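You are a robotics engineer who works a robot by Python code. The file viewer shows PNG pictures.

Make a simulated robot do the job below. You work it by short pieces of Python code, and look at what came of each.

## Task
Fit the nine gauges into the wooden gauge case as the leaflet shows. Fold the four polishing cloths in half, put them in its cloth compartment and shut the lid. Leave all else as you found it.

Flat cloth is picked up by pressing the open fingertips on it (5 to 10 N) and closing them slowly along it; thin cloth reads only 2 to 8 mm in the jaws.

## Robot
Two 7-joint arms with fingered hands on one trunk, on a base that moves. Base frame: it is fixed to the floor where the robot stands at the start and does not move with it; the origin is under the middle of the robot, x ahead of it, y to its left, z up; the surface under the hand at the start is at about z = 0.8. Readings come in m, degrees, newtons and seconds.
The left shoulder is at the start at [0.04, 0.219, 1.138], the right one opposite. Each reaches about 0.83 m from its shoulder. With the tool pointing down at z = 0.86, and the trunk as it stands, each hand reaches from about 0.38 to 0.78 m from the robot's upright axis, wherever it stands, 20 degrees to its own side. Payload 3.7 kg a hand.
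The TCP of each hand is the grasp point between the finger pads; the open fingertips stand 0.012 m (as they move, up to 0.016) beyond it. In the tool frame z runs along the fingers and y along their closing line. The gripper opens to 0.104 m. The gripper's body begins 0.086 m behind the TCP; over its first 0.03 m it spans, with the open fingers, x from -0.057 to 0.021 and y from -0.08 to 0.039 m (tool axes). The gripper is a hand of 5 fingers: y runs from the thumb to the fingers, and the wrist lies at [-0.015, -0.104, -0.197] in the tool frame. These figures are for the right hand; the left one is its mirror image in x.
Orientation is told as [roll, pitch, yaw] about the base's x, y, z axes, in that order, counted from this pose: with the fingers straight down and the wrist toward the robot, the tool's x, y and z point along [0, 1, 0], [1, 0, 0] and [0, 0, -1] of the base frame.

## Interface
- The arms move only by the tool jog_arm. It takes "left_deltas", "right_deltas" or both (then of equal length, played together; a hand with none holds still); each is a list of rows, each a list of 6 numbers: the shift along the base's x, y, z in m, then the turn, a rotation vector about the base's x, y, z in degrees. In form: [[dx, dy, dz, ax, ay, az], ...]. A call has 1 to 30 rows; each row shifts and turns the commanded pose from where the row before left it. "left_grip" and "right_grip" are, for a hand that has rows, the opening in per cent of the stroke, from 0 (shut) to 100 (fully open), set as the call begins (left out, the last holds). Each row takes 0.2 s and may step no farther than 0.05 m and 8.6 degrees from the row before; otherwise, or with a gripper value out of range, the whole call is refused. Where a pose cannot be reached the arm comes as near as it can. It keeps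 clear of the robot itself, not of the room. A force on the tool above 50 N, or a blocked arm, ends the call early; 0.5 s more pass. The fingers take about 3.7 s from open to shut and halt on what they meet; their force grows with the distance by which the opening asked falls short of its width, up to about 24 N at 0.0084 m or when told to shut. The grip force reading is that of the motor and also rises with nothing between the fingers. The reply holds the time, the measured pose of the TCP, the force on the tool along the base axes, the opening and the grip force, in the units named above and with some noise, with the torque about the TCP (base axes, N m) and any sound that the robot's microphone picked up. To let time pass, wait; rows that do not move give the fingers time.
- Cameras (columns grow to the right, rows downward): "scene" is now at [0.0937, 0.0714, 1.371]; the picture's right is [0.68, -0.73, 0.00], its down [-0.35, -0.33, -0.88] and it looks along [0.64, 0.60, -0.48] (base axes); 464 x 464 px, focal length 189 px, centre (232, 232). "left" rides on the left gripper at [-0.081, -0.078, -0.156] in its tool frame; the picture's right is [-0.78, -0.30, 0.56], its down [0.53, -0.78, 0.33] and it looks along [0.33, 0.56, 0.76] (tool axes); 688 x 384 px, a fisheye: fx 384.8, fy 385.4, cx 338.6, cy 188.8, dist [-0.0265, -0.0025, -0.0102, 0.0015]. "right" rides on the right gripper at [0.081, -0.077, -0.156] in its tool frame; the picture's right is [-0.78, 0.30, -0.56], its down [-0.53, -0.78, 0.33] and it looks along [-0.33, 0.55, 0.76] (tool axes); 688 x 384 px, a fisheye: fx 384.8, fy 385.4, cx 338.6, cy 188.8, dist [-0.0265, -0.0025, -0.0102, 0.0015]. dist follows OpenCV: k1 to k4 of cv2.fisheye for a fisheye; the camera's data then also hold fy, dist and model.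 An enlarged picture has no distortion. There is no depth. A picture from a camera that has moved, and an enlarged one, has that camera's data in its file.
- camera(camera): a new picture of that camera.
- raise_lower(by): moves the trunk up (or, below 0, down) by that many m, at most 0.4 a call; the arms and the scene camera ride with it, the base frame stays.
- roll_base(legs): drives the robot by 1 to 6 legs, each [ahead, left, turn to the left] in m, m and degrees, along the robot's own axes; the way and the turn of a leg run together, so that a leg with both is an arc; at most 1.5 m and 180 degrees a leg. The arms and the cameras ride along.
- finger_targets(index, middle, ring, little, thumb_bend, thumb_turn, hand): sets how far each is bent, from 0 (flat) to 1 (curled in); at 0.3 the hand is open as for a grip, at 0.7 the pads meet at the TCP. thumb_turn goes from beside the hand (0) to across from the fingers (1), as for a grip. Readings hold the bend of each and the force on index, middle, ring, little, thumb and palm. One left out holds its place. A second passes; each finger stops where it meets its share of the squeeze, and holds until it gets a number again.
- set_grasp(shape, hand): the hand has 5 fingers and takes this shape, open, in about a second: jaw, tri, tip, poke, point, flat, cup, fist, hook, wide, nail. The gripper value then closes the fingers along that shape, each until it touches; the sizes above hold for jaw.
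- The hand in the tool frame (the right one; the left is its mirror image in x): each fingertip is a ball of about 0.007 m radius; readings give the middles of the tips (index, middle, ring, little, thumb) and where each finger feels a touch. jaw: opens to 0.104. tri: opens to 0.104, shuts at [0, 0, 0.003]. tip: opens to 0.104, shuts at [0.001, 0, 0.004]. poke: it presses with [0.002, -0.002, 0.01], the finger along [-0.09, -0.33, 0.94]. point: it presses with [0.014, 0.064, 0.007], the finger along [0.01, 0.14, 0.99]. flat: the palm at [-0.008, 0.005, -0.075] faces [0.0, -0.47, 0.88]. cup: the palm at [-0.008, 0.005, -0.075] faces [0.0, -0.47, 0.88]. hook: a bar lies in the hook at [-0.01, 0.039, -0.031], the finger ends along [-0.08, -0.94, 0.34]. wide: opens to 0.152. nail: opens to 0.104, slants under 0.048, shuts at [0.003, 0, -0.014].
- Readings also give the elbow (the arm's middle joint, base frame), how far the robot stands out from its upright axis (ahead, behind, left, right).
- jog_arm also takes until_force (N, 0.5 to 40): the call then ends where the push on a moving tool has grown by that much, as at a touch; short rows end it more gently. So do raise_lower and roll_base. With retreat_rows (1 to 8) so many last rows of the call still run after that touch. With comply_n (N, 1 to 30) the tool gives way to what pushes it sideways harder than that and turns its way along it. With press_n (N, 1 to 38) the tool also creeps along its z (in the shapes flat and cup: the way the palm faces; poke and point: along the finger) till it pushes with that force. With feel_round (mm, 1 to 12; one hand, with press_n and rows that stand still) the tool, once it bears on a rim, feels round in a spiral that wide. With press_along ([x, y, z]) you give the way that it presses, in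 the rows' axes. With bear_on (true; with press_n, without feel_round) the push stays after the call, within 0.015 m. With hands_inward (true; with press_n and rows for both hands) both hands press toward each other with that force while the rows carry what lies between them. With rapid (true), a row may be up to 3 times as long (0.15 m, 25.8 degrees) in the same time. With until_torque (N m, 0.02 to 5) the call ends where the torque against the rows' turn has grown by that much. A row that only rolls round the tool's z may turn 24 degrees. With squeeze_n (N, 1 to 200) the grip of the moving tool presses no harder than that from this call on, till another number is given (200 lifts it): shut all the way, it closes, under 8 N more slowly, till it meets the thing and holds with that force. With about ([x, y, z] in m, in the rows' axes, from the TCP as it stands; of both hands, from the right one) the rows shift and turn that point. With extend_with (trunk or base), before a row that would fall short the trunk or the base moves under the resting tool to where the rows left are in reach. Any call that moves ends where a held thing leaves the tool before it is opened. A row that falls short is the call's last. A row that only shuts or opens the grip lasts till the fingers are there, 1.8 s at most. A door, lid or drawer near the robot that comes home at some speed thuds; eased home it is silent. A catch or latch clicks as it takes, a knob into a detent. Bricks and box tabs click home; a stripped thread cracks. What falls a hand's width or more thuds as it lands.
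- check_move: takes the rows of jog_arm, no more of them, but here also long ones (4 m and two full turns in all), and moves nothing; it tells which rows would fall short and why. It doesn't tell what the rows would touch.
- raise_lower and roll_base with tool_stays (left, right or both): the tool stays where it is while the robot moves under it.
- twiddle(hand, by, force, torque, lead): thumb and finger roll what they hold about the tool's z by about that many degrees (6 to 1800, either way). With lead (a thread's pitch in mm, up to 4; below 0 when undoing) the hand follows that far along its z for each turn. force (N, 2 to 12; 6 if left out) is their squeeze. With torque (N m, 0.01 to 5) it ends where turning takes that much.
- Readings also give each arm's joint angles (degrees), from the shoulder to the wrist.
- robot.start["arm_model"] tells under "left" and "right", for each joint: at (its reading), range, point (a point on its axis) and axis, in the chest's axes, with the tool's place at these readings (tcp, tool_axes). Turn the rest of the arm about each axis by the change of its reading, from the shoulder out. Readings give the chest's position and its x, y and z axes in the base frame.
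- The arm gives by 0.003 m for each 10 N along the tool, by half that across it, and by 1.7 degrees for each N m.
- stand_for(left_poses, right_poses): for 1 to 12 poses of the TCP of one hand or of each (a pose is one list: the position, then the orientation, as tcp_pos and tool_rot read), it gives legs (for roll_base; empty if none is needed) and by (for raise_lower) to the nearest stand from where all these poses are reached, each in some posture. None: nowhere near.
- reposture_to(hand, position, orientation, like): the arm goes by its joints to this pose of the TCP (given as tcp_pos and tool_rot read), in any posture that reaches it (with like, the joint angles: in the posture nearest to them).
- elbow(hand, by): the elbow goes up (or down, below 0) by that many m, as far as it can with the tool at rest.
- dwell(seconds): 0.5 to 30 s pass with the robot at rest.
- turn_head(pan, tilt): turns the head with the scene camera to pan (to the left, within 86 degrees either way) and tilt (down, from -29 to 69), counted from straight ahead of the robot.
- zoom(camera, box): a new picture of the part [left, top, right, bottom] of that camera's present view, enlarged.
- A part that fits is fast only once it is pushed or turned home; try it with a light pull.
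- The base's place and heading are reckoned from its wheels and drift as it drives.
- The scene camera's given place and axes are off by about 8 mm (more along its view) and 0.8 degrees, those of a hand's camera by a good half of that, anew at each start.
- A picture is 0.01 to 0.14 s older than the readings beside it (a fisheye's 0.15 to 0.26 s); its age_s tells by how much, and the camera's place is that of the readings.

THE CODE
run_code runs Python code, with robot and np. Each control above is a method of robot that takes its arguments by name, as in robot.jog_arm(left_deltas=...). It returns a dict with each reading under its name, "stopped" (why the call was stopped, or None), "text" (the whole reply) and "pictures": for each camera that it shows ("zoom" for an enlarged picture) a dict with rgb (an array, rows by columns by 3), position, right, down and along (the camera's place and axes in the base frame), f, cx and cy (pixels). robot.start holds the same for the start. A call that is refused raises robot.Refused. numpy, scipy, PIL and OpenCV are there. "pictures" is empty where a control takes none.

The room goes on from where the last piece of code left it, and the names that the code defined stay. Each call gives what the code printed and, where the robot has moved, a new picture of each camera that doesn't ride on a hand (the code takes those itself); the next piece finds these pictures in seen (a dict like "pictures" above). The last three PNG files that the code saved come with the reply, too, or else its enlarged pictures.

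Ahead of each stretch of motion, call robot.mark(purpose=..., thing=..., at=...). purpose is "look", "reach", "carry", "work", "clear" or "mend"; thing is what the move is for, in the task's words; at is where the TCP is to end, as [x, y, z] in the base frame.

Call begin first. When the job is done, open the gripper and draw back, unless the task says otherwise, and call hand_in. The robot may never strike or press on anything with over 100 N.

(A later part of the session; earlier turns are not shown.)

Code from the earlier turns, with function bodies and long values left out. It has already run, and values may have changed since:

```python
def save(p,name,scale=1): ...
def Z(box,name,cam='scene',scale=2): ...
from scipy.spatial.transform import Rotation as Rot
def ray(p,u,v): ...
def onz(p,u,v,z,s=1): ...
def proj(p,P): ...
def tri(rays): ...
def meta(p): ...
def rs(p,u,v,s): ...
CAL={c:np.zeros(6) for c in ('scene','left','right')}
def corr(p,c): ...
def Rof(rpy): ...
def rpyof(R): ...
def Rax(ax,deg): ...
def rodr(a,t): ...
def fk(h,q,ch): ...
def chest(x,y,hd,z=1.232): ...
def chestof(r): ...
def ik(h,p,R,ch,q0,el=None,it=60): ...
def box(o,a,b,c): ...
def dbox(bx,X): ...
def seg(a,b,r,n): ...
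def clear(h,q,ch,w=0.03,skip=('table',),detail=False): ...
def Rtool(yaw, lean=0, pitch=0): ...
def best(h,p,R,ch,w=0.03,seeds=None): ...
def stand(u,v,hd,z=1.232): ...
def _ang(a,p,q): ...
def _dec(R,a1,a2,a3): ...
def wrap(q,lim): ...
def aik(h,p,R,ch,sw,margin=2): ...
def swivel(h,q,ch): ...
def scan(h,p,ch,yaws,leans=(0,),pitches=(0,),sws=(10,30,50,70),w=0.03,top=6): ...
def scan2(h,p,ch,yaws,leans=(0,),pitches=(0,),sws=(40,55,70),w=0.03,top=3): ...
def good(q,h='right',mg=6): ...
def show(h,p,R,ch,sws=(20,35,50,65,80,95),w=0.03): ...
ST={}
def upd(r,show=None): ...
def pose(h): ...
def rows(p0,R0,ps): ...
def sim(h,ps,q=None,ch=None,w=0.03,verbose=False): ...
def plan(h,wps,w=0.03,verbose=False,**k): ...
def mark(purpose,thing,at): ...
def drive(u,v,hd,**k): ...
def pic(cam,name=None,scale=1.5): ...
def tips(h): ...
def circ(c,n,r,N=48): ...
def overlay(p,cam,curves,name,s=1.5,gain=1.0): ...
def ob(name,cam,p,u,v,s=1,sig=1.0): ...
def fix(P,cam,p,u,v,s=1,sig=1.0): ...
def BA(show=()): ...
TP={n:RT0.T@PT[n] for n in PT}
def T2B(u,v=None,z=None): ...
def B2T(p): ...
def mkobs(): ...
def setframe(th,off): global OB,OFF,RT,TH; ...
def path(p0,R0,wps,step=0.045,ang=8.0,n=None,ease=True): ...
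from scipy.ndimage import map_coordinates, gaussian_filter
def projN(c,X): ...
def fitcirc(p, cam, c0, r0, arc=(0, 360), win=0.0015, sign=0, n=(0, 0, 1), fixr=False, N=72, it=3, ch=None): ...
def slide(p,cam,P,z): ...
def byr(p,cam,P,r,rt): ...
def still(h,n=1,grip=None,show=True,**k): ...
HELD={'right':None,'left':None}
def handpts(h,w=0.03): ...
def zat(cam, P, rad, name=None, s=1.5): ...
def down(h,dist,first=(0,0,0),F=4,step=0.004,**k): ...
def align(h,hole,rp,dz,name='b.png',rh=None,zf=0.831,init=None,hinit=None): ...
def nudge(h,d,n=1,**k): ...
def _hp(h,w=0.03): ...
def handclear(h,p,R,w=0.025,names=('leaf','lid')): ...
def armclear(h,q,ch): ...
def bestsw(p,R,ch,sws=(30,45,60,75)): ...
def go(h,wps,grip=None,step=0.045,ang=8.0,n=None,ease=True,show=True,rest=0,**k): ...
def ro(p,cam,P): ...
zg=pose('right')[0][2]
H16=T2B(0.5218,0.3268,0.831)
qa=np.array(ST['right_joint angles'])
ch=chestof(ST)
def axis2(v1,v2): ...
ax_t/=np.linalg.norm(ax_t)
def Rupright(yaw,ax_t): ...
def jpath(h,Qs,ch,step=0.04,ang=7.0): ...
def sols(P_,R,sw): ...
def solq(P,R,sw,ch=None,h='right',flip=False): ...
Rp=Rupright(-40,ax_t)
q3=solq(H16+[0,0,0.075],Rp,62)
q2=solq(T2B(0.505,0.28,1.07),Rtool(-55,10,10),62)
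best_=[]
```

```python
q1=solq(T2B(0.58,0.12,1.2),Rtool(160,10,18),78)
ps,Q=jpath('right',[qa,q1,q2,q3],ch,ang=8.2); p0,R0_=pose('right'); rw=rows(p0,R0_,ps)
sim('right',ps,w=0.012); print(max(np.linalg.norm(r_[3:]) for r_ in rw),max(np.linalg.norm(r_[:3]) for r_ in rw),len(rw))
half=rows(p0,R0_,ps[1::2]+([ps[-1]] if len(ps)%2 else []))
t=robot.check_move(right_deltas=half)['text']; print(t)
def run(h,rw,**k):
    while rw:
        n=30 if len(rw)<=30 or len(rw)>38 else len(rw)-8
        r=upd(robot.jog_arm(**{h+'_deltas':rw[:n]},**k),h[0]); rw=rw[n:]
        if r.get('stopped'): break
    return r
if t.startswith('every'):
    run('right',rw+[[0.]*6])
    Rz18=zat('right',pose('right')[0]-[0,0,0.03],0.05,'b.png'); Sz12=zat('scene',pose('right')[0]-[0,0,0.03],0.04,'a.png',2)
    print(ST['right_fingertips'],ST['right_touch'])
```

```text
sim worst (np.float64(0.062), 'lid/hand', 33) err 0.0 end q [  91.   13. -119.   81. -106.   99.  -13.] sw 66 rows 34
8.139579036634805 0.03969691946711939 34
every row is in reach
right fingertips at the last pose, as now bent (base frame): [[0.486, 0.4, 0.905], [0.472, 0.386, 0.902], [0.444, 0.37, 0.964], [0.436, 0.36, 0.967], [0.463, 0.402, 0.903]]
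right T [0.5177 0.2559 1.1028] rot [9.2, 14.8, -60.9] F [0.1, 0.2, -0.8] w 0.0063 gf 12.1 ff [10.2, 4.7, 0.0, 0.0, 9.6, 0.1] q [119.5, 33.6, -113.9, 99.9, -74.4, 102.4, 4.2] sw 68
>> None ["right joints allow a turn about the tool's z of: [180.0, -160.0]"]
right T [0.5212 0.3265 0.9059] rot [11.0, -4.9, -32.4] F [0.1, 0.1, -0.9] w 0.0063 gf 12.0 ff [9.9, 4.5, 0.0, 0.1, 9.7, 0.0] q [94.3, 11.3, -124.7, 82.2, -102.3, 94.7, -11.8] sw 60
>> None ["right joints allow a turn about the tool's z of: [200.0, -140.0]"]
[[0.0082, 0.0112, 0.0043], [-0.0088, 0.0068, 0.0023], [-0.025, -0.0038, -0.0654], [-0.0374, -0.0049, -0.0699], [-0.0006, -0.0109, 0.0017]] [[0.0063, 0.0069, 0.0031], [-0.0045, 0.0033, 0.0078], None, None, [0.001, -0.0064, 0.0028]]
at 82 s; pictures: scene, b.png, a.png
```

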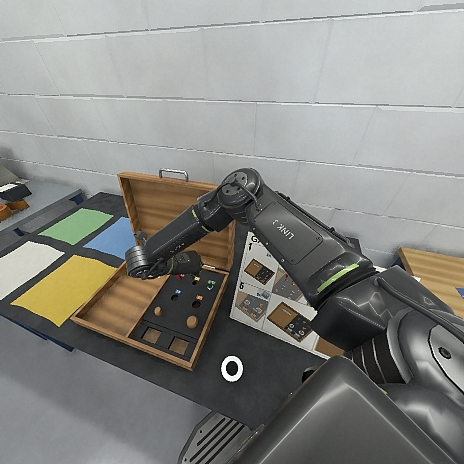

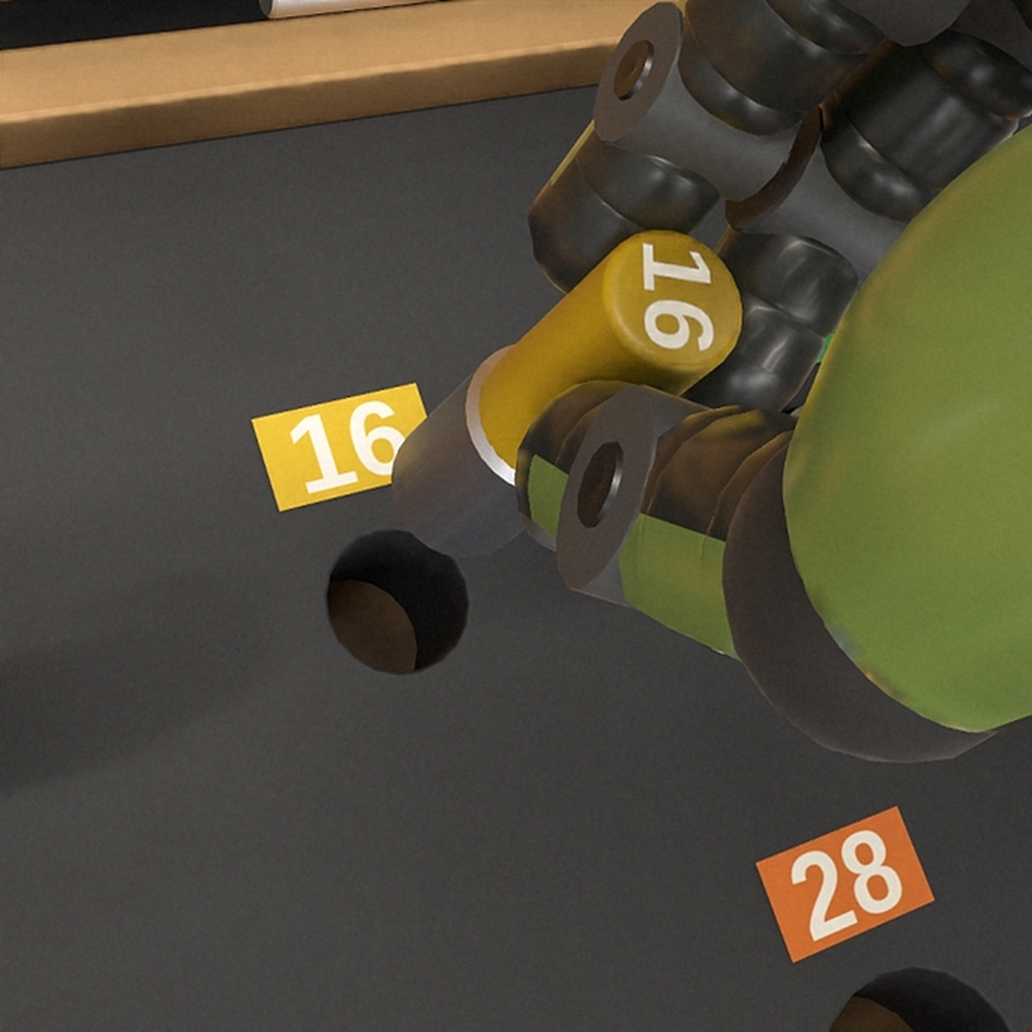

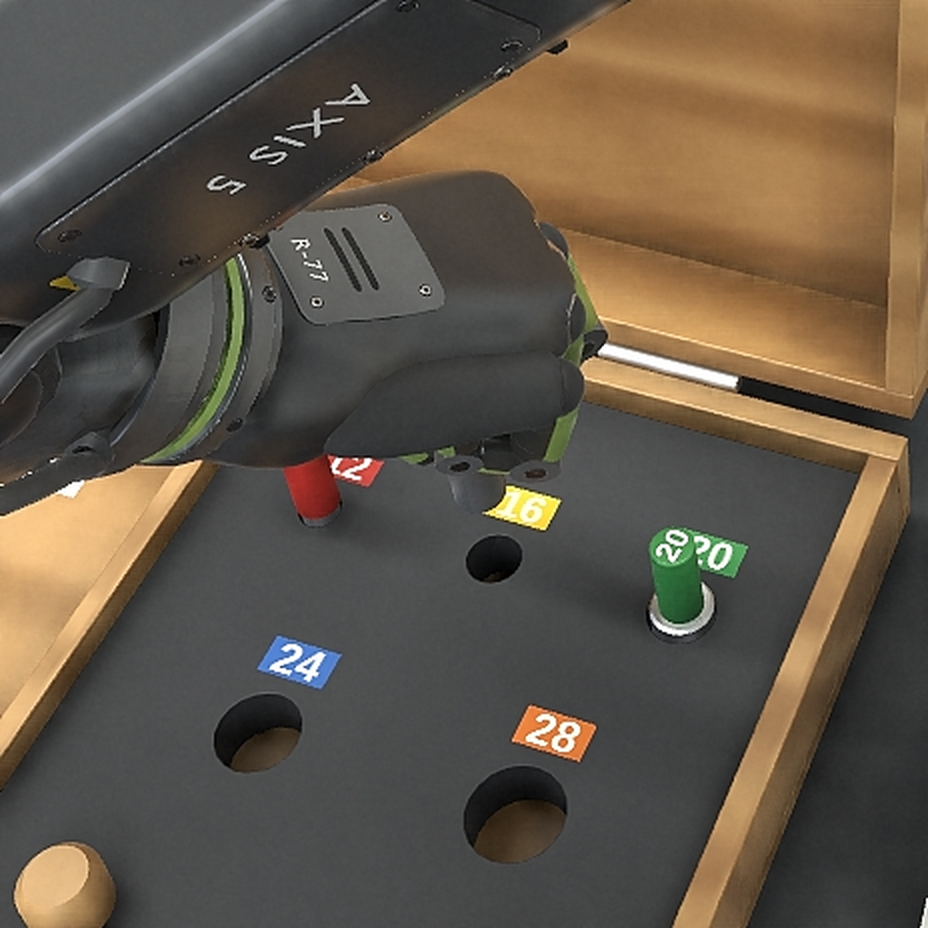

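```python
c=corr(Rz18,CAL['right']); zt=pose('right')[0][2]
top,rt,e=fitcirc(Rz18,'right',onz(c,673,299,zt+0.0116,1.5),0.007,(90,270),ch=(-1,-1,1),win=0.0006,fixr=True);print('top',B2T(top),rt,e)
sh,rs_,e=fitcirc(Rz18,'right',top-[0,0,0.031],0.008,(-85,10),win=0.0015,sign=-1,fixr=True);print('sh',B2T(sh),e)
bo,rb,e=fitcirc(Rz18,'right',onz(c,462,484,zt-0.0434,1.5),0.008,(-80,80),win=0.0008,sign=0,fixr=True);print('bo',B2T(bo),e)
P,rh,e=fitcirc(Rz18,'right',onz(c,398,601,0.831,1.5),0.0089,(-150,150),sign=1,win=0.001);print('hole',B2T(P),rh,e,B2T(byr(Rz18,'right',P,rh,0.0089)))
overlay(Rz18,'right',[('red',circ(top,[0,0,1],rt)),('red',circ(sh,[0,0,1],rs_)),('red',circ(bo,[0,0,1],rb)),('cyan',circ(P,[0,0,1],rh))],'b.png',gain=1.6)
cs=corr(Sz12,CAL['scene']); print('scene: hole',B2T(onz(cs,494,558,0.831,2)),'pin foot',B2T(onz(cs,479,491,zt-0.0434,2)))
```

```text
top [0.5231 0.3295 0.9175] 0.007 0.06046794491529955
sh [0.5243 0.3296 0.8865] 0.024644037016624716
bo [0.5256 0.3293 0.8625] 0.044236191680966326
hole [0.522  0.3276 0.831 ] 0.008843570605174926 0.06512299589926794 [0.5223 0.327  0.8295]
scene: hole [0.5215 0.3264 0.831 ] pin foot [0.5242 0.3279 0.8625]
at 82 s; pictures: b.png
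```

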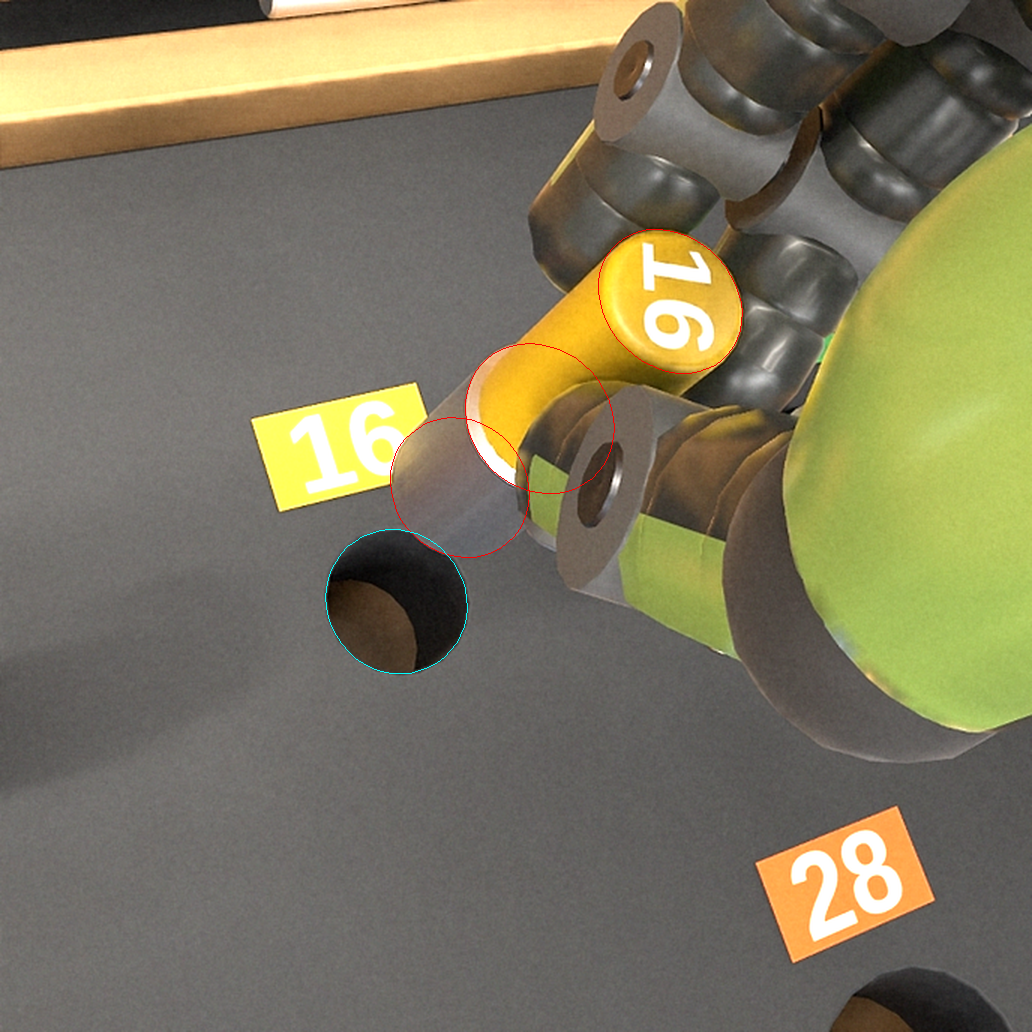

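```python
p,R=pose('right'); ax=(top-bo)/np.linalg.norm(top-bo); ax_t=R.T@ax; foot_t=R.T@(bo-p)
v_=np.cross(ax,[0,0,1]); Rn=Rot.from_rotvec(v_).as_matrix()@R
go('right',[(P+[0,0,0.0055]-Rn@foot_t,Rn)],step=0.014,rest=1)
P,bo,z=align('right',P,0.008,0.0434)
```

```text
right T [0.5191 0.3249 0.8799] rot [9.6, -2.7, -32.4] F [0.3, 0.2, -0.8] w 0.0063 gf 12.4 ff [10.0, 4.7, 0.0, 0.0, 9.5, 0.0] q [89.4, 13.0, -121.2, 80.5, -105.8, 94.4, -13.1] sw 65
>> None ["right joints allow a turn about the tool's z of: [200.0, -140.0]"]
pin [0.5218 0.3277 0.8365] 134 hole [0.5226 0.3279 0.831 ] 93 move(table) [ 0.0008  0.0002 -0.0055] pin in tool [-0.0034 -0.0019  0.0434]
at 83 s; pictures: scene, b.png
```

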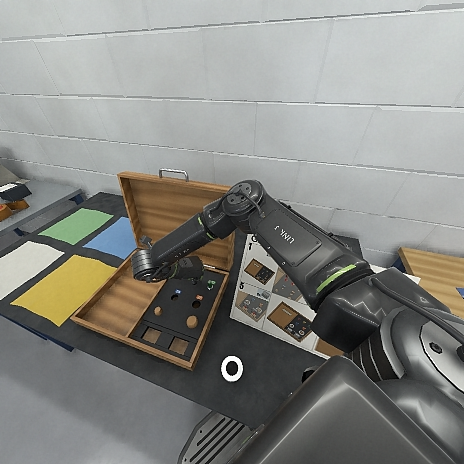

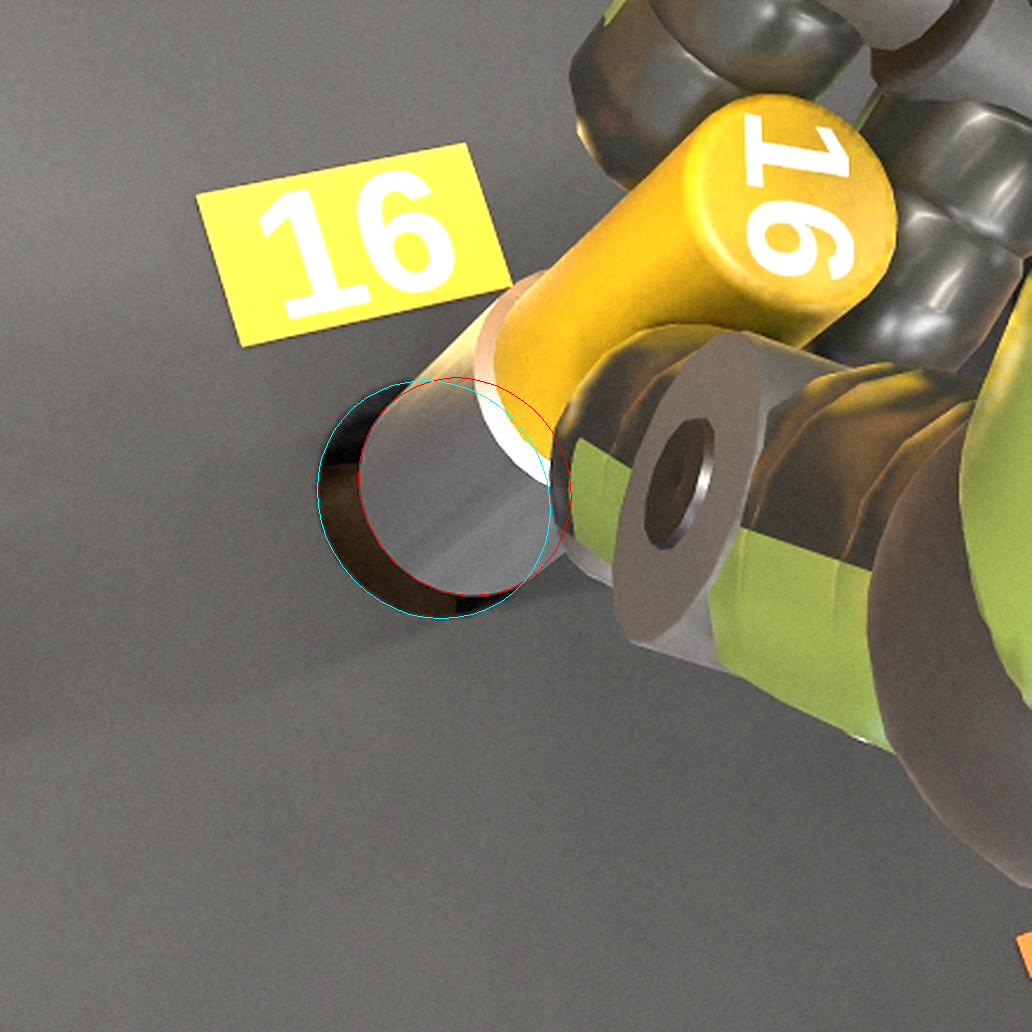

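```python
mark('work','yellow plug gauge 16',pose('right')[0]-[0,0,0.023])
d=P-bo; r=down('right',0.031,[d[0]*0.9,d[1]*0.9,0],F=3)
print('expected',zg+0.008)
z=zat('right',pose('right')[0]-[0,0,0.02],0.035,'b.png')
```

```text
right T [0.5205 0.3249 0.856 ] rot [9.6, -2.7, -32.4] F [-0.4, 0.1, 0.3] w 0.0063 gf 12.1 ff [9.9, 5.0, 0.1, 0.0, 10.0, 0.0] q [86.7, 12.0, -122.2, 77.7, -107.2, 92.4, -13.1] sw 65
>> stopped in row 8 (right hand): the force on the tool changed by as much as was asked; the commanded pose now lies on the row's line, as far along as the tool got ["right joints allow a turn about the tool's z of: [200.0, -100.0]", "stopped in row 8 (right hand): the force on the tool changed by as much as was asked; the commanded pose now lies on the row's line, as far along as the tool got"]
expected 0.8564
at 86 s; pictures: scene, b.png
```

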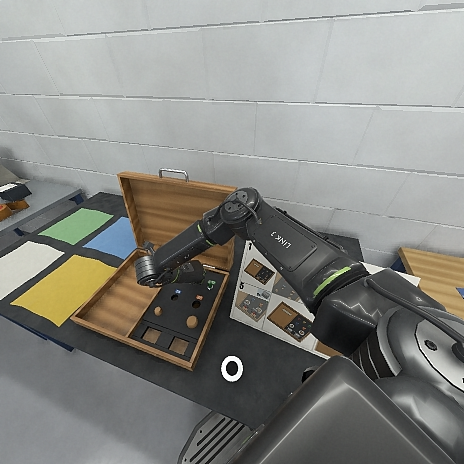

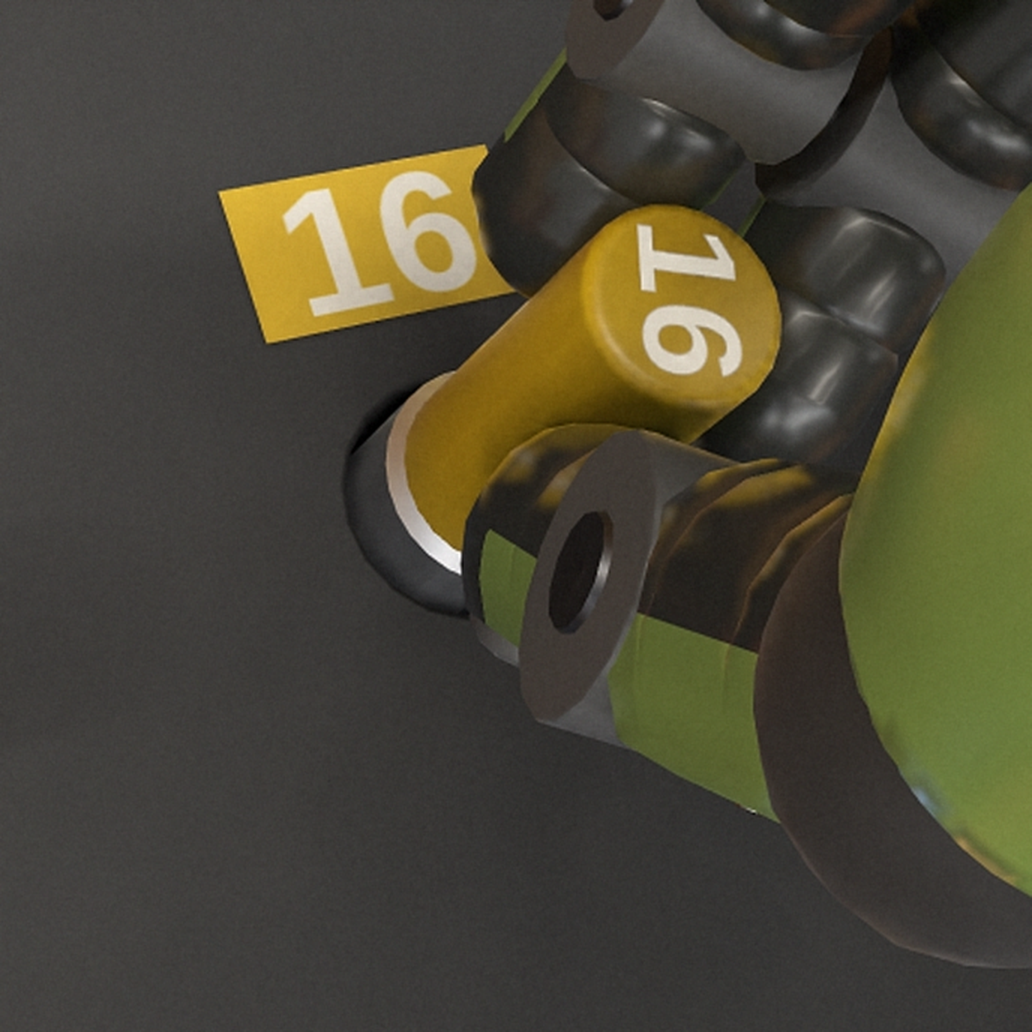

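```python
mark('clear','yellow plug gauge 16',pose('right')[0]+[0,0,0.05])
still('right',1,grip=28,show=False); HELD['right']=None
ch=chestof(ST); Q_=TP['blueT']; print(Q_)
for y in (-90,-75,-60): print(y); show('right',T2B(Q_[0],Q_[1],0.847),Rtool(y),ch,(40,50,60,70))
p0,R0_=pose('right'); u0,v0,_=B2T(p0)
wps=[(T2B(u0,v0,0.905),R0_),(T2B(u0-0.005,v0-0.025,1.0),Rtool(-40,5,5)),(T2B(0.53,0.19,1.10),Rtool(-45,0,15)),(T2B(0.63,0.03,1.135),Rtool(-60,0,20)),(T2B(0.735,-0.14,1.05),Rtool(-75,0,10)),(T2B(Q_[0],Q_[1],0.95),Rtool(-80)),(T2B(Q_[0],Q_[1],0.893),Rtool(-80))]
rw=plan('right',wps,verbose=True,w=0.03)
```

```text
>> None ["right joints allow a turn about the tool's z of: [200.0, -100.0]"]
[ 0.7494 -0.2219  0.8587]
-90
   sw 40 0.069 leaf/arm [[-56, 103, 3, 77, -95, 68, -37], [-56, 103, 3, 77, 85, -68, 143]]
   sw 50 0.06 leaf/arm [[-62, 98, 17, 77, -103, 75, -38], [-62, 98, 17, 77, 77, -75, 142]]
   sw 60 0.048 leaf/arm [[70, 87, -107, 77, -110, 81, -40], [70, 87, -107, 77, 70, -81, 140]]
   sw 70 0.034 leaf/arm [[-5, 84, -24, 77, -117, 87, -42], [-5, 84, -24, 77, 63, -87, 138]]
-75
   sw 40 0.056 leaf/arm [[-40, 102, -13, 84, -106, 63, -41], [-40, 102, -13, 84, 74, -63, 139]]
   sw 50 0.049 leaf/arm [[-30, 96, -15, 84, -113, 69, -43], [-30, 96, -15, 84, 67, -69, 137]]
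   sw 60 0.038 leaf/arm [[82, 91, -119, 84, -119, 75, -46], [82, 91, -119, 84, 61, -75, 134]]
   sw 70 0.024 leaf/arm [[-43, 83, 14, 84, -125, 81, -50], [-43, 83, 14, 84, 55, -81, 130]]
-60
   sw 40 0.042 leaf/arm [[-21, 101, -32, 90, -118, 57, -46], [-21, 101, -32, 90, 62, -57, 134]]
   sw 50 0.035 leaf/arm [[11, 96, -56, 90, -122, 63, -50], [11, 96, -56, 90, 58, -63, 130]]
   sw 60 0.026 leaf/arm [[80, 96, -118, 90, -127, 69, -55], [80, 96, -118, 90, 53, -69, 125]]
   sw 70 0.013 leaf/arm [[-64, 79, 34, 90, -133, 75, -60], [-64, 79, 34, 90, 47, -75, 120]]
0 [0.5203 0.3251 0.8798] [  89.   13. -121.   80. -106.   94.  -13.] 65 0.053 lid/hand 0.0
1 [0.5198 0.3239 0.9229] [  94.   15. -119.   84. -103.   97.  -15.] 66 0.06 lid/hand 0.0
2 [0.517  0.314  0.9647] [  99.   20. -116.   90.  -99.   99.  -18.] 68 0.068 lid/hand 0.0
3 [0.5153 0.2978 1.0047] [ 104.   25. -113.   95.  -94.  101.  -20.] 70 0.073 lid/hand 0.0
4 [0.5172 0.2727 1.0397] [ 108.   31. -110.  100.  -90.  103.  -21.] 72 0.075 lid/hand 0.0
5 [0.5212 0.2414 1.0691] [ 112.   38. -108.  105.  -86.  105.  -22.] 74 0.073 leaf/hand 0.0
6 [0.5269 0.2058 1.0928] [ 115.   46. -107.  110.  -83.  107.  -24.] 77 0.06 leaf/hand 0.0
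7 [0.5375 0.1671 1.1082] [ 118.   54. -107.  114.  -81.  109.  -25.] 81 0.041 leaf/hand 0.0
8 [0.5579 0.1308 1.1194] [ 121.   61. -107.  115.  -81.  112.  -27.] 85 0.035 leaf/hand 0.0
9 [0.5824 0.0962 1.1277] [ 125.   68. -108.  115.  -83.  114.  -32.] 89 0.039 leaf/hand 0.0017
10 [0.6081 0.0619 1.1331] [ 131.   74. -113.  113.  -85.  114.  -37.] 92 0.05 leaf/hand 0.0098
11 [0.6323 0.0263 1.1349] [ 139.   80. -120.  111.  -88.  114.  -42.] 96 0.067 leaf/hand 0.0202
12 [ 0.6563 -0.009   1.1288] [ 146.   84. -127.  108.  -93.  114.  -47.] 98 0.085 leaf/hand 0.0333
13 [ 0.6802 -0.0423  1.1154] [ 149.   88. -131.  105. -100.  114.  -52.] 101 0.104 leaf/hand 0.0418
14 [ 0.7025 -0.0744  1.0972] [ 146.   92. -129.  102. -108.  114.  -56.] 103 0.104 leaf/arm 0.0423
15 [ 0.7216 -0.1064  1.0753] [ 139.   95. -124.   99. -114.  114.  -60.] 103 0.093 leaf/arm 0.0313
16 [ 0.7348 -0.1392  1.0506] [ 133.   98. -121.   97. -118.  114.  -62.] 102 0.087 leaf/arm 0.0149
17 [ 0.7417 -0.1725  1.0241] [ 131.  101. -122.   95. -124.  114.  -64.] 101 0.082 leaf/arm 0.0
18 [ 0.7466 -0.2028  0.9938] [ 128.  104. -125.   93. -128.  110.  -64.] 98 0.073 leaf/arm 0.0
19 [ 0.7493 -0.2216  0.9556] [ 126.  103. -131.   91. -129.  104.  -60.] 91 0.06 leaf/arm 0.0001
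20 [ 0.7494 -0.2219  0.9124] [ 125.  101. -140.   88. -126.   96.  -54.] 82 0.049 leaf/arm 0.0001
21 [ 0.7494 -0.2219  0.893 ] [ 125.   99. -145.   87. -124.   91.  -51.] 77 0.045 leaf/arm 0.0
sim worst (np.float64(0.035), 'leaf/hand', 8) err 0.0423 end q [ 125.   99. -145.   87. -124.   91.  -51.] sw 77 rows 22
right hand would fall short: row 13, 14, 15, 16, 17, 18, 19, 20 (row 13: joint 3, 6 at its end (1 is at the shoulder); short by 0.011 m and 1.0 degrees; another posture of the arm reaches the last pose; with extend_with the robot looks for a place from which the rows are in reach)
at 87 s; pictures: scene
```

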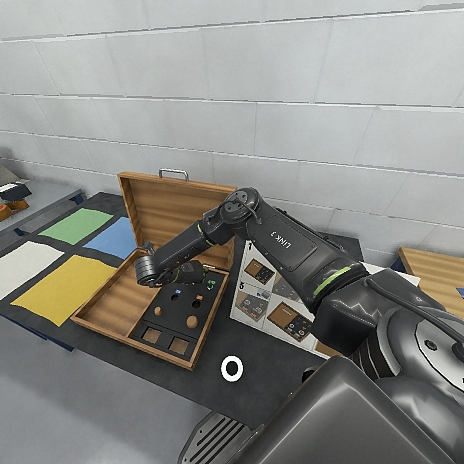

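```python
wps=[(T2B(u0,v0,0.905),R0_),(T2B(u0-0.003,v0-0.025,1.0),Rtool(-35,5,0)),(T2B(0.54,0.20,1.11),Rtool(-30,0,0)),(T2B(0.66,0.08,1.13),Rtool(-35,0,0)),(T2B(0.77,-0.05,1.02),Rtool(-60,0,0)),(T2B(0.765,-0.18,0.935),Rtool(-85)),(T2B(Q_[0],Q_[1],0.893),Rtool(-90))]
rw=plan('right',wps,verbose=True,w=0.03)
```

```text
0 [0.5203 0.3251 0.8796] [  89.   13. -121.   80. -106.   94.  -13.] 65 0.052 lid/hand 0.0
1 [0.52   0.3239 0.9225] [  94.   15. -119.   84. -103.   97.  -15.] 65 0.06 lid/hand 0.0
2 [0.5183 0.3138 0.9642] [  99.   19. -117.   90. -100.  100.  -19.] 66 0.067 lid/hand 0.0
3 [0.5173 0.2982 1.0042] [ 104.   23. -115.   95.  -97.  102.  -23.] 67 0.073 lid/hand 0.0
4 [0.5199 0.2765 1.0411] [ 109.   27. -114.  100.  -94.  105.  -25.] 68 0.076 lid/hand 0.0
5 [0.5255 0.2496 1.0741] [ 114.   32. -113.  105.  -92.  108.  -29.] 69 0.075 lid/hand 0.0
6 [0.5341 0.2178 1.1014] [ 118.   37. -112.  110.  -91.  110.  -33.] 70 0.066 leaf/hand 0.0
7 [0.5506 0.1812 1.1153] [ 122.   45. -113.  114.  -91.  112.  -36.] 72 0.045 leaf/hand 0.0
8 [0.5798 0.1505 1.1224] [ 124.   51. -114.  115.  -94.  113.  -42.] 75 0.041 leaf/hand 0.0
9 [0.6123 0.1229 1.127 ] [ 126.   58. -116.  114.  -98.  114.  -48.] 78 0.045 leaf/hand 0.0
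10 [0.6449 0.095  1.1296] [ 128.   64. -118.  112. -102.  114.  -55.] 81 0.058 leaf/hand 0.0
11 [0.6751 0.0648 1.1273] [ 129.   68. -119.  110. -106.  114.  -60.] 84 0.078 leaf/hand 0.0
12 [0.705  0.0388 1.1111] [ 128.   72. -121.  105. -110.  112.  -61.] 85 0.098 leaf/hand 0.0
13 [0.7319 0.0152 1.0874] [ 126.   74. -123.  101. -113.  109.  -62.] 84 0.106 lid/hand 0.0
14 [ 0.7542 -0.0089  1.0598] [ 123.   76. -125.   96. -114.  106.  -61.] 83 0.12 lid/hand 0.0
15 [ 0.7684 -0.037   1.0307] [ 121.   78. -127.   93. -116.  103.  -59.] 81 0.137 leaf/arm 0.0
16 [ 0.7698 -0.0714  1.0053] [ 119.   81. -128.   92. -116.  102.  -56.] 80 0.124 leaf/arm 0.0
17 [ 0.769  -0.1081  0.9829] [ 118.   84. -129.   90. -117.  101.  -52.] 79 0.11 leaf/arm 0.0
18 [ 0.7674 -0.1447  0.9605] [ 116.   88. -131.   87. -117.   99.  -50.] 78 0.097 leaf/arm 0.0
19 [ 0.765  -0.1795  0.9354] [ 114.   89. -133.   83. -115.   97.  -47.] 75 0.086 leaf/arm 0.0
20 [ 0.7555 -0.2096  0.9066] [ 112.   92. -135.   82. -115.   92.  -44.] 72 0.07 leaf/arm 0.0
21 [ 0.7494 -0.2219  0.893 ] [ 110.   92. -136.   82. -114.   90.  -43.] 70 0.063 leaf/arm 0.0
sim worst (np.float64(0.041), 'leaf/hand', 8) err 0.0 end q [ 110.   92. -136.   82. -114.   90.  -43.] sw 70 rows 22
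every row is in reach
at 87 s; pictures: scene
```

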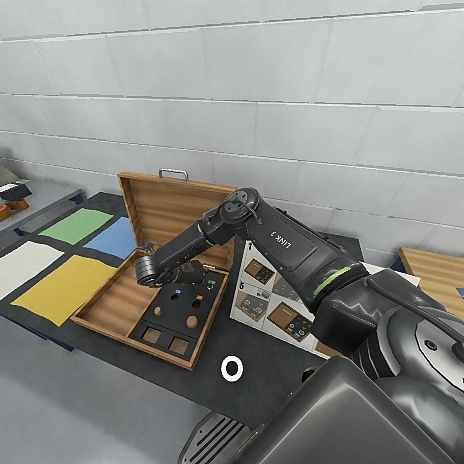

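```python
def findpin(h,P0,rhand,col,ztop=0.860,name='b.png',rad=0.04):
    z=zat(h,np.r_[P0[:2],ztop-0.012],rad); c=corr(z,CAL[h]); out=[]
    img=gaussian_filter(z['rgb'].astype(float),(1,1,0)); col=np.array(col,float)
    for dx in np.arange(-0.006,0.0061,0.002):
        for dy in np.arange(-0.006,0.0061,0.002):
            P,_,e=fitcirc(z,h,np.r_[P0[0]+dx,P0[1]+dy,ztop],rhand,(95,265),ch=-col,win=0.0012,fixr=True,N=30,it=2)
            a=c['position']-P;a[2]=0;a/=np.linalg.norm(a);b=np.cross([0,0,1],a);th=np.radians(np.linspace(95,265,30));D=np.outer(np.cos(th),a)+np.outer(np.sin(th),b)
            v=[map_coordinates(img@col,projN(c,P+D*(rhand+s))[:,::-1].T,order=1) for s in (-0.0003,0.0003)]
            out.append((np.percentile(v[0]-v[1],20),P))
    s,P=max(out,key=lambda x:x[0]); overlay(z,h,[('cyan',circ(P,[0,0,1],rhand))],name,gain=1.5); print('pin top',B2T(P),round(s)); return P,z
mark('reach','blue plug gauge 24',T2B(Q_[0],Q_[1],0.847))
go('right',wps,grip=34,rest=1)
print(armclear('right',ST['right_joint angles'],chestof(ST)))
Pt,z=findpin('right',T2B(Q_),0.009,(-1,0,1))
show('right',np.r_[Pt[:2],0.847],Rtool(-90),chestof(ST),(50,60,65,70,75))
```

```text
right T [ 0.7487 -0.2214  0.8931] rot [-0.2, 0.1, -81.5] F [-0.2, 0.2, -0.1] w 0.036 gf 0.0 ff [0.0, 0.1, 0.0, 0.0, 0.1, 0.0] q [103.1, 92.1, -129.4, 81.9, -113.5, 90.1, -43.0] sw 69
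>> None ["right joints allow a turn about the tool's z of: [80.0, -100.0]"]
0.069110733201355
pin top [ 0.7511 -0.2194  0.86  ] 62
   sw 50 0.062 leaf/arm [[-64, 98, 19, 77, -102, 75, -37], [-64, 98, 19, 77, 78, -75, 143]]
   sw 60 0.05 leaf/arm [[75, 86, -111, 77, -110, 81, -39], [75, 86, -111, 77, 70, -81, 141]]
   sw 65 0.043 leaf/arm [[27, 86, -59, 77, -113, 84, -40], [27, 86, -59, 77, 67, -84, 140]]
   sw 70 0.035 leaf/arm [[2, 84, -31, 77, -117, 87, -42], [2, 84, -31, 77, 63, -87, 138]]
   sw 75 0.026 leaf/arm [[-8, 81, -17, 77, -121, 90, -43], [-8, 81, -17, 77, 59, -90, 137]]
at 93 s; pictures: scene, b.png
```

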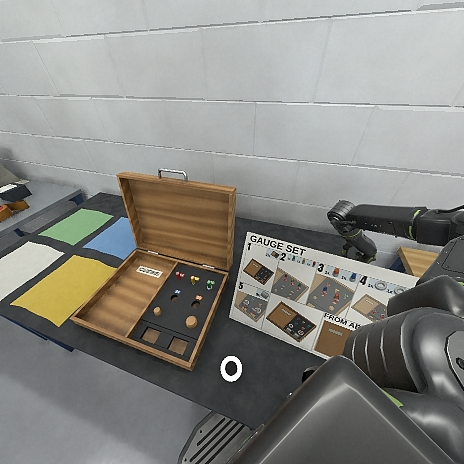

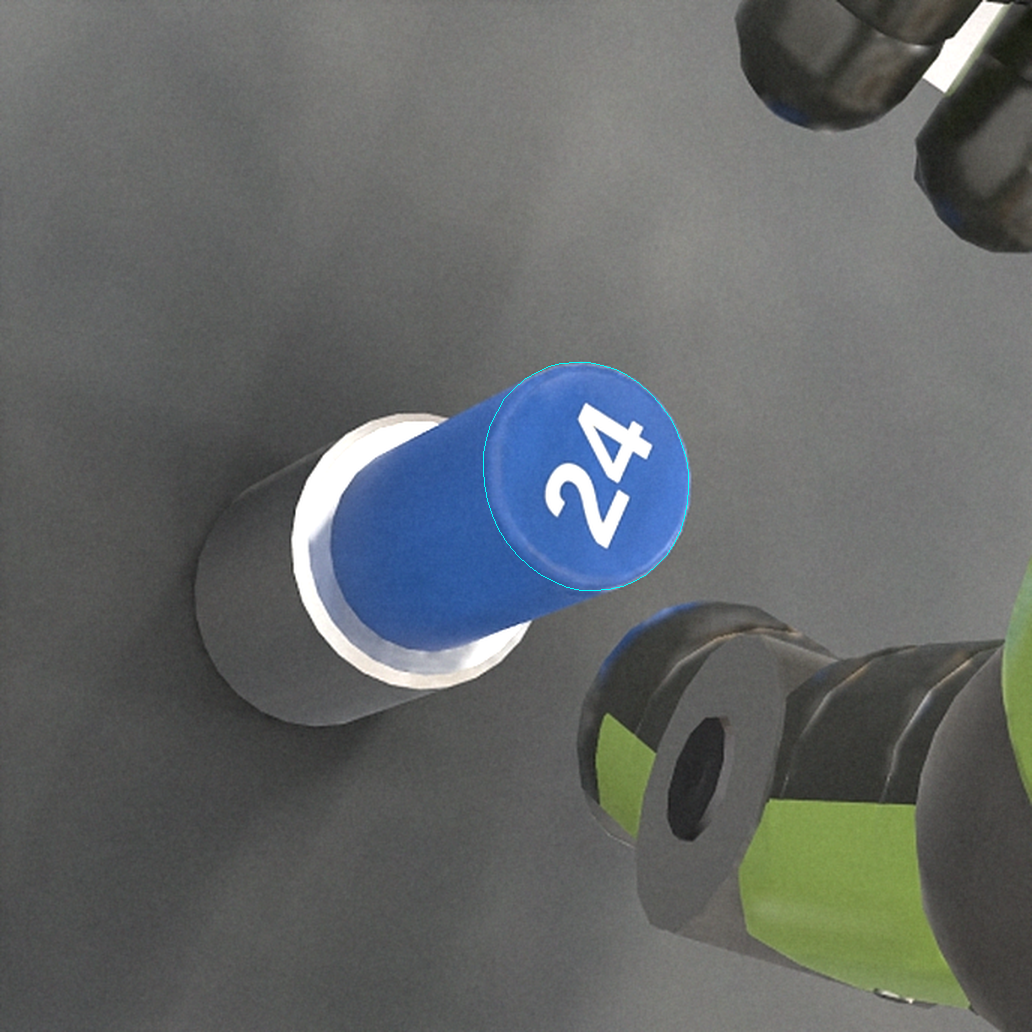

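```python
Rg=Rtool(-90); Pg=np.r_[Pt[:2],0.847]-0.0008*Rg[:,1]
go('right',[(Pg,Rg)],grip=29,step=0.025)
r=still('right',3,grip=0,squeeze_n=12); print(ST['right_fingertips'],ST['right_touch'])
zg=pose('right')[0][2]; HELD['right']=([0,0,0.03],0.017)
p0,_=pose('right'); u0,v0,_=B2T(p0); H=TP['h24']; print(H)
wps=[(T2B(u0,v0,0.89),Rg),(T2B(0.765,-0.17,0.96),Rtool(-83)),(T2B(0.77,-0.05,1.05),Rtool(-55)),(T2B(0.66,0.08,1.16),Rtool(-25)),(T2B(0.53,0.21,1.14),Rtool(-18)),(T2B(H[0]+0.005,H[1]-0.015,0.98),Rtool(-10)),(T2B(H[0],H[1],0.881),Rtool(-10))]
rw=plan('right',wps,verbose=True,w=0.015)
z=zat('right',pose('right')[0]-[0,0,0.02],0.035,'b.png')
```

```text
right T [ 0.7518 -0.2193  0.8471] rot [0.2, 0.2, -81.6] F [-0.2, 0.2, 0.0] w 0.029 gf 0.0 ff [0.1, 0.0, 0.1, 0.0, 0.1, 0.0] q [95.4, 85.5, -134.3, 76.4, -107.4, 78.9, -39.0] sw 57
>> None ["right joints allow a turn about the tool's z of: [70.0, -100.0]"]
right T [ 0.7519 -0.2193  0.8472] rot [0.2, 0.1, -81.6] F [-0.4, 0.0, -0.3] w 0.0086 gf 8.4 ff [3.1, 6.0, 0.1, 0.1, 7.4, 0.0] q [95.4, 85.5, -134.3, 76.4, -107.4, 78.9, -39.0] sw 57
>> None ["right joints allow a turn about the tool's z of: [70.0, -100.0]"]
[[0.0094, 0.0097, 0.0041], [-0.009, 0.0128, 0.0052], [-0.0245, -0.0074, -0.0586], [-0.0361, -0.0077, -0.0658], [0.0008, -0.0131, 0.0031]] [[0.0034, 0.006, 0.0044], [-0.0059, 0.009, 0.0046], None, None, [-0.0011, -0.0079, 0.0032]]
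[0.4471 0.3678 0.8302]
0 [ 0.7519 -0.2193  0.8716] [ 100.   89. -132.   80. -111.   85.  -40.] 64 0.06 leaf/arm 0.0
1 [ 0.7547 -0.2114  0.9143] [ 105.   93. -127.   84. -116.   94.  -45.] 74 0.072 leaf/arm 0.0
2 [ 0.7629 -0.1828  0.9471] [ 108.   91. -124.   85. -117.   99.  -48.] 78 0.088 leaf/arm 0.0
3 [ 0.7664 -0.152   0.977 ] [ 111.   89. -121.   88. -118.  103.  -51.] 82 0.101 leaf/arm 0.0
4 [ 0.7683 -0.1177  1.0029] [ 113.   87. -119.   91. -119.  105.  -56.] 85 0.109 leaf/arm 0.0
5 [ 0.7696 -0.0819  1.027 ] [ 114.   84. -118.   93. -120.  106.  -60.] 86 0.117 leaf/arm 0.0
6 [ 0.77   -0.0484  1.0513] [ 116.   81. -116.   95. -120.  107.  -65.] 87 0.126 leaf/arm 0.0
7 [ 0.7597 -0.0178  1.0813] [ 119.   79. -114.   97. -119.  109.  -69.] 89 0.134 lid/hand 0.0
8 [0.7385 0.008  1.1105] [ 121.   77. -112.  101. -117.  112.  -71.] 91 0.126 lid/hand 0.0
9 [0.7118 0.0325 1.1361] [ 124.   74. -111.  106. -114.  114.  -72.] 91 0.114 leaf/hand 0.002
10 [0.6815 0.0588 1.1549] [ 129.   71. -112.  110. -109.  114.  -71.] 90 0.091 leaf/hand 0.0053
11 [0.6506 0.0899 1.1598] [ 129.   67. -112.  113. -105.  114.  -68.] 87 0.068 leaf/hand 0.001
12 [0.6185 0.1205 1.1576] [ 128.   61. -111.  115. -101.  114.  -62.] 83 0.046 leaf/hand 0.0002
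13 [0.5859 0.1504 1.1534] [ 126.   54. -110.  116.  -97.  114.  -55.] 79 0.038 leaf/hand 0.0
14 [0.5544 0.1811 1.1473] [ 124.   47. -109.  116.  -94.  113.  -49.] 76 0.054 leaf/hand 0.0
15 [0.5268 0.2147 1.1386] [ 121.   40. -108.  113.  -92.  112.  -45.] 73 0.086 lid/hand 0.0
16 [0.5053 0.2486 1.12  ] [ 118.   33. -107.  110.  -93.  109.  -43.] 71 0.104 lid/hand 0.0
17 [0.4877 0.2797 1.0936] [ 114.   27. -108.  106.  -95.  107.  -41.] 69 0.117 lid/hand 0.0
18 [0.473  0.3077 1.0625] [ 110.   21. -109.  102.  -97.  104.  -40.] 69 0.126 lid/hand 0.0
19 [0.4611 0.332  1.0273] [ 106.   17. -111.   97. -100.  101.  -39.] 68 0.132 lid/hand 0.0
20 [0.453  0.3505 0.9879] [ 101.   13. -113.   93. -103.   98.  -39.] 68 0.134 lid/hand 0.0
21 [0.4493 0.361  0.9449] [  96.   10. -115.   88. -106.   95.  -38.] 68 0.13 lid/hand 0.0
22 [0.4474 0.367  0.901 ] [  92.    7. -118.   84. -109.   92.  -38.] 67 0.125 lid/hand 0.0
23 [0.4471 0.3678 0.881 ] [  89.    6. -119.   82. -111.   90.  -37.] 67 0.122 lid/hand 0.0
sim worst (np.float64(0.038), 'leaf/hand', 13) err 0.0053 end q [  89.    6. -119.   82. -111.   90.  -37.] sw 67 rows 24
every row is in reach
at 96 s; pictures: scene, b.png
```

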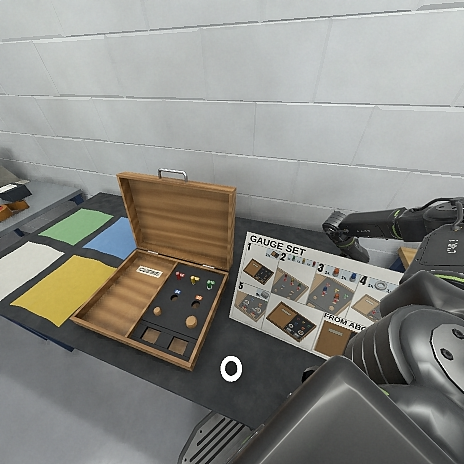

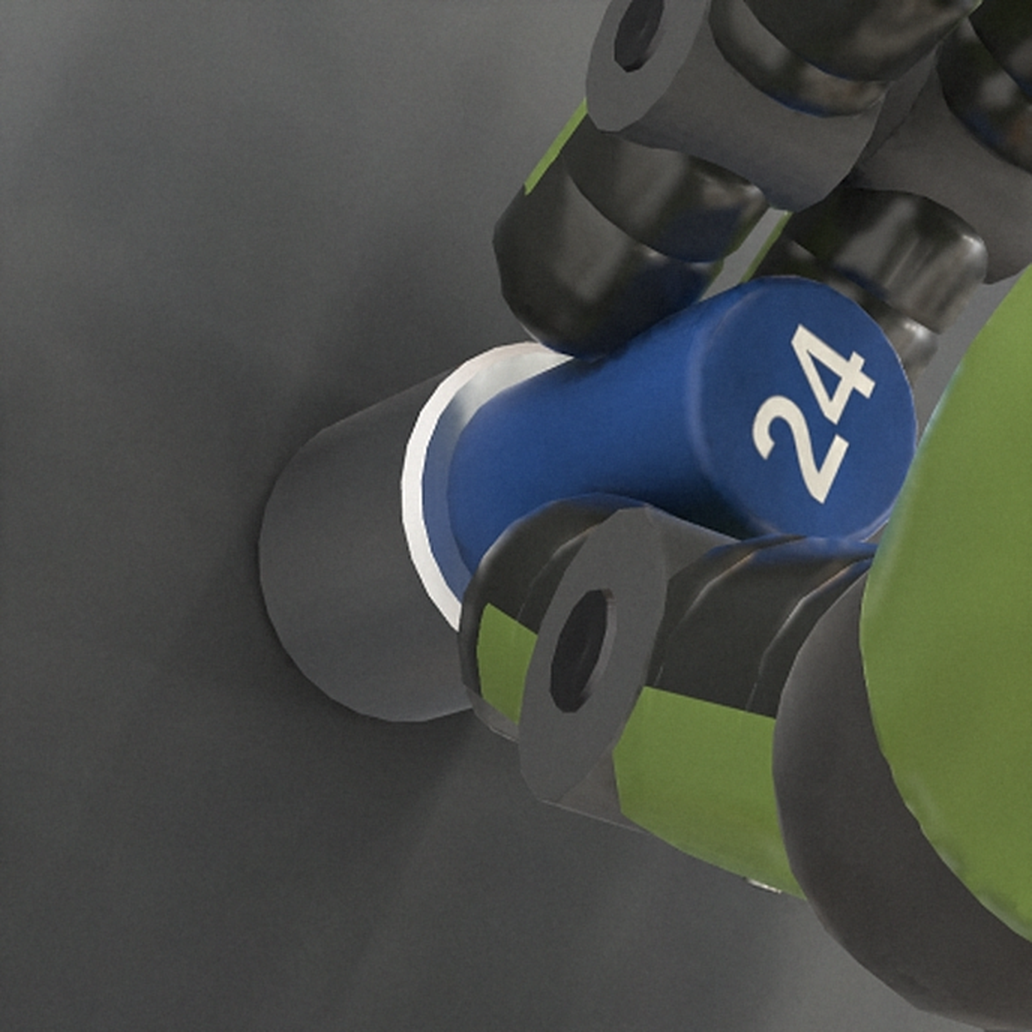

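```python
wps[-1]=(T2B(H[0],H[1],0.879),Rtool(-10))
mark('carry','blue plug gauge 24',T2B(H[0],H[1],0.855))
go('right',wps,rest=2)
P,bo,z=align('right',T2B(H),0.012,zg-0.8055)
top,rt,e=fitcirc(z,'right',np.r_[bo[:2],bo[2]+0.055],0.009,(100,200),ch=(1,0,-1),win=0.002,fixr=True);print('top',B2T(top),e)
```

```text
right T [0.4472 0.367  0.8798] rot [0.0, 0.0, -1.9] F [0.1, -0.1, -1.1] w 0.0092 gf 12.6 ff [5.0, 11.3, 0.1, 0.0, 11.8, 0.1] q [90.3, 7.2, -119.6, 83.5, -110.2, 89.5, -36.2] sw 66
>> None ["right joints allow a turn about the tool's z of: [230.0, -110.0]"]
pin [0.4466 0.3655 0.8381] 82 hole [0.4486 0.3672 0.831 ] 74 move(table) [ 0.0019  0.0017 -0.0071] pin in tool [-0.0016 -0.0003  0.0417]
top [0.4458 0.3657 0.8931] 0.3321513724657414
at 102 s; pictures: scene, b.png
```

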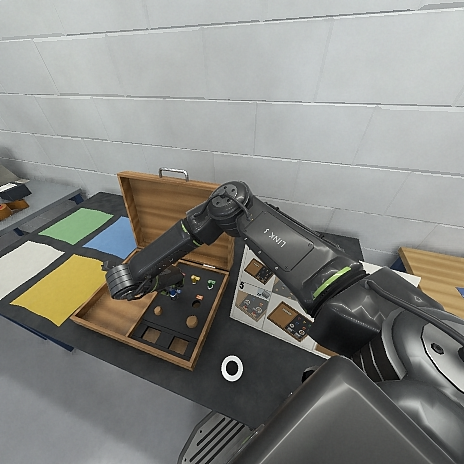

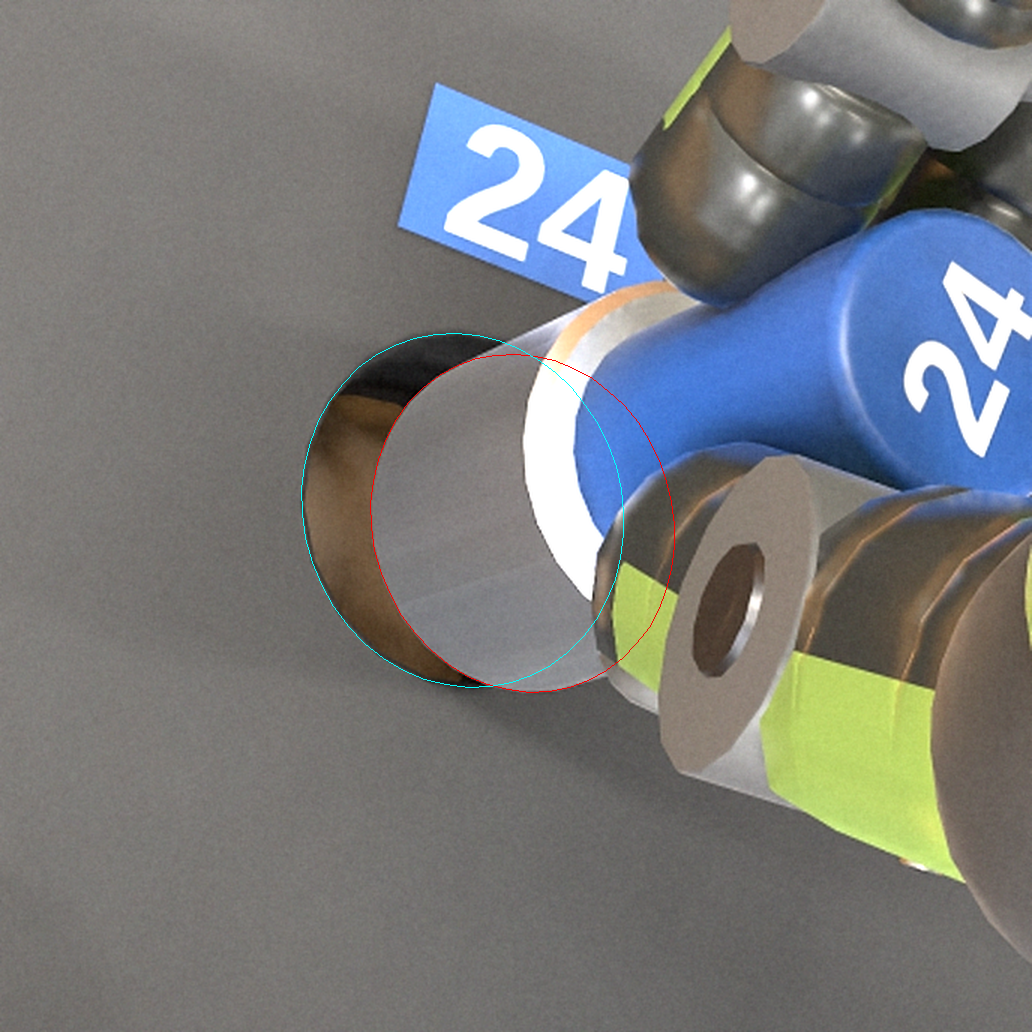

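```python
def insert(h,thing,P,bo,rp,dz,zexp):
    d=P-bo; mark('work',thing,np.r_[P[:2],zexp])
    if np.hypot(*d[:2])>0.0012:
        upd(robot.jog_arm(**{h+'_deltas':[[float(d[0]),float(d[1]),float(d[2]+0.0045),0,0,0],[0.]*6]}))
        P,bo,z=align(h,P,rp,dz,name='a.png'); d=P-bo
        if np.hypot(*d[:2])>0.0015: return P,bo
    r=down(h,-d[2]+0.025,[d[0]*0.9,d[1]*0.9,0],F=3); print('expected',zexp)
    zat(h,pose(h)[0]-[0,0,0.02],0.04,'b.png'); return P,bo
P,bo=insert('right','blue plug gauge 24',P,bo,0.012,zg-0.8055,zg+0.008)
```

```text
>> None ["right joints allow a turn about the tool's z of: [120.0, -110.0]"]
pin [0.4487 0.3673 0.8352] 92 hole [0.4479 0.3687 0.831 ] 72 move(table) [-0.0008  0.0014 -0.0042] pin in tool [-0.0013 -0.0001  0.0417]
at 102 s; pictures: scene, a.png
```

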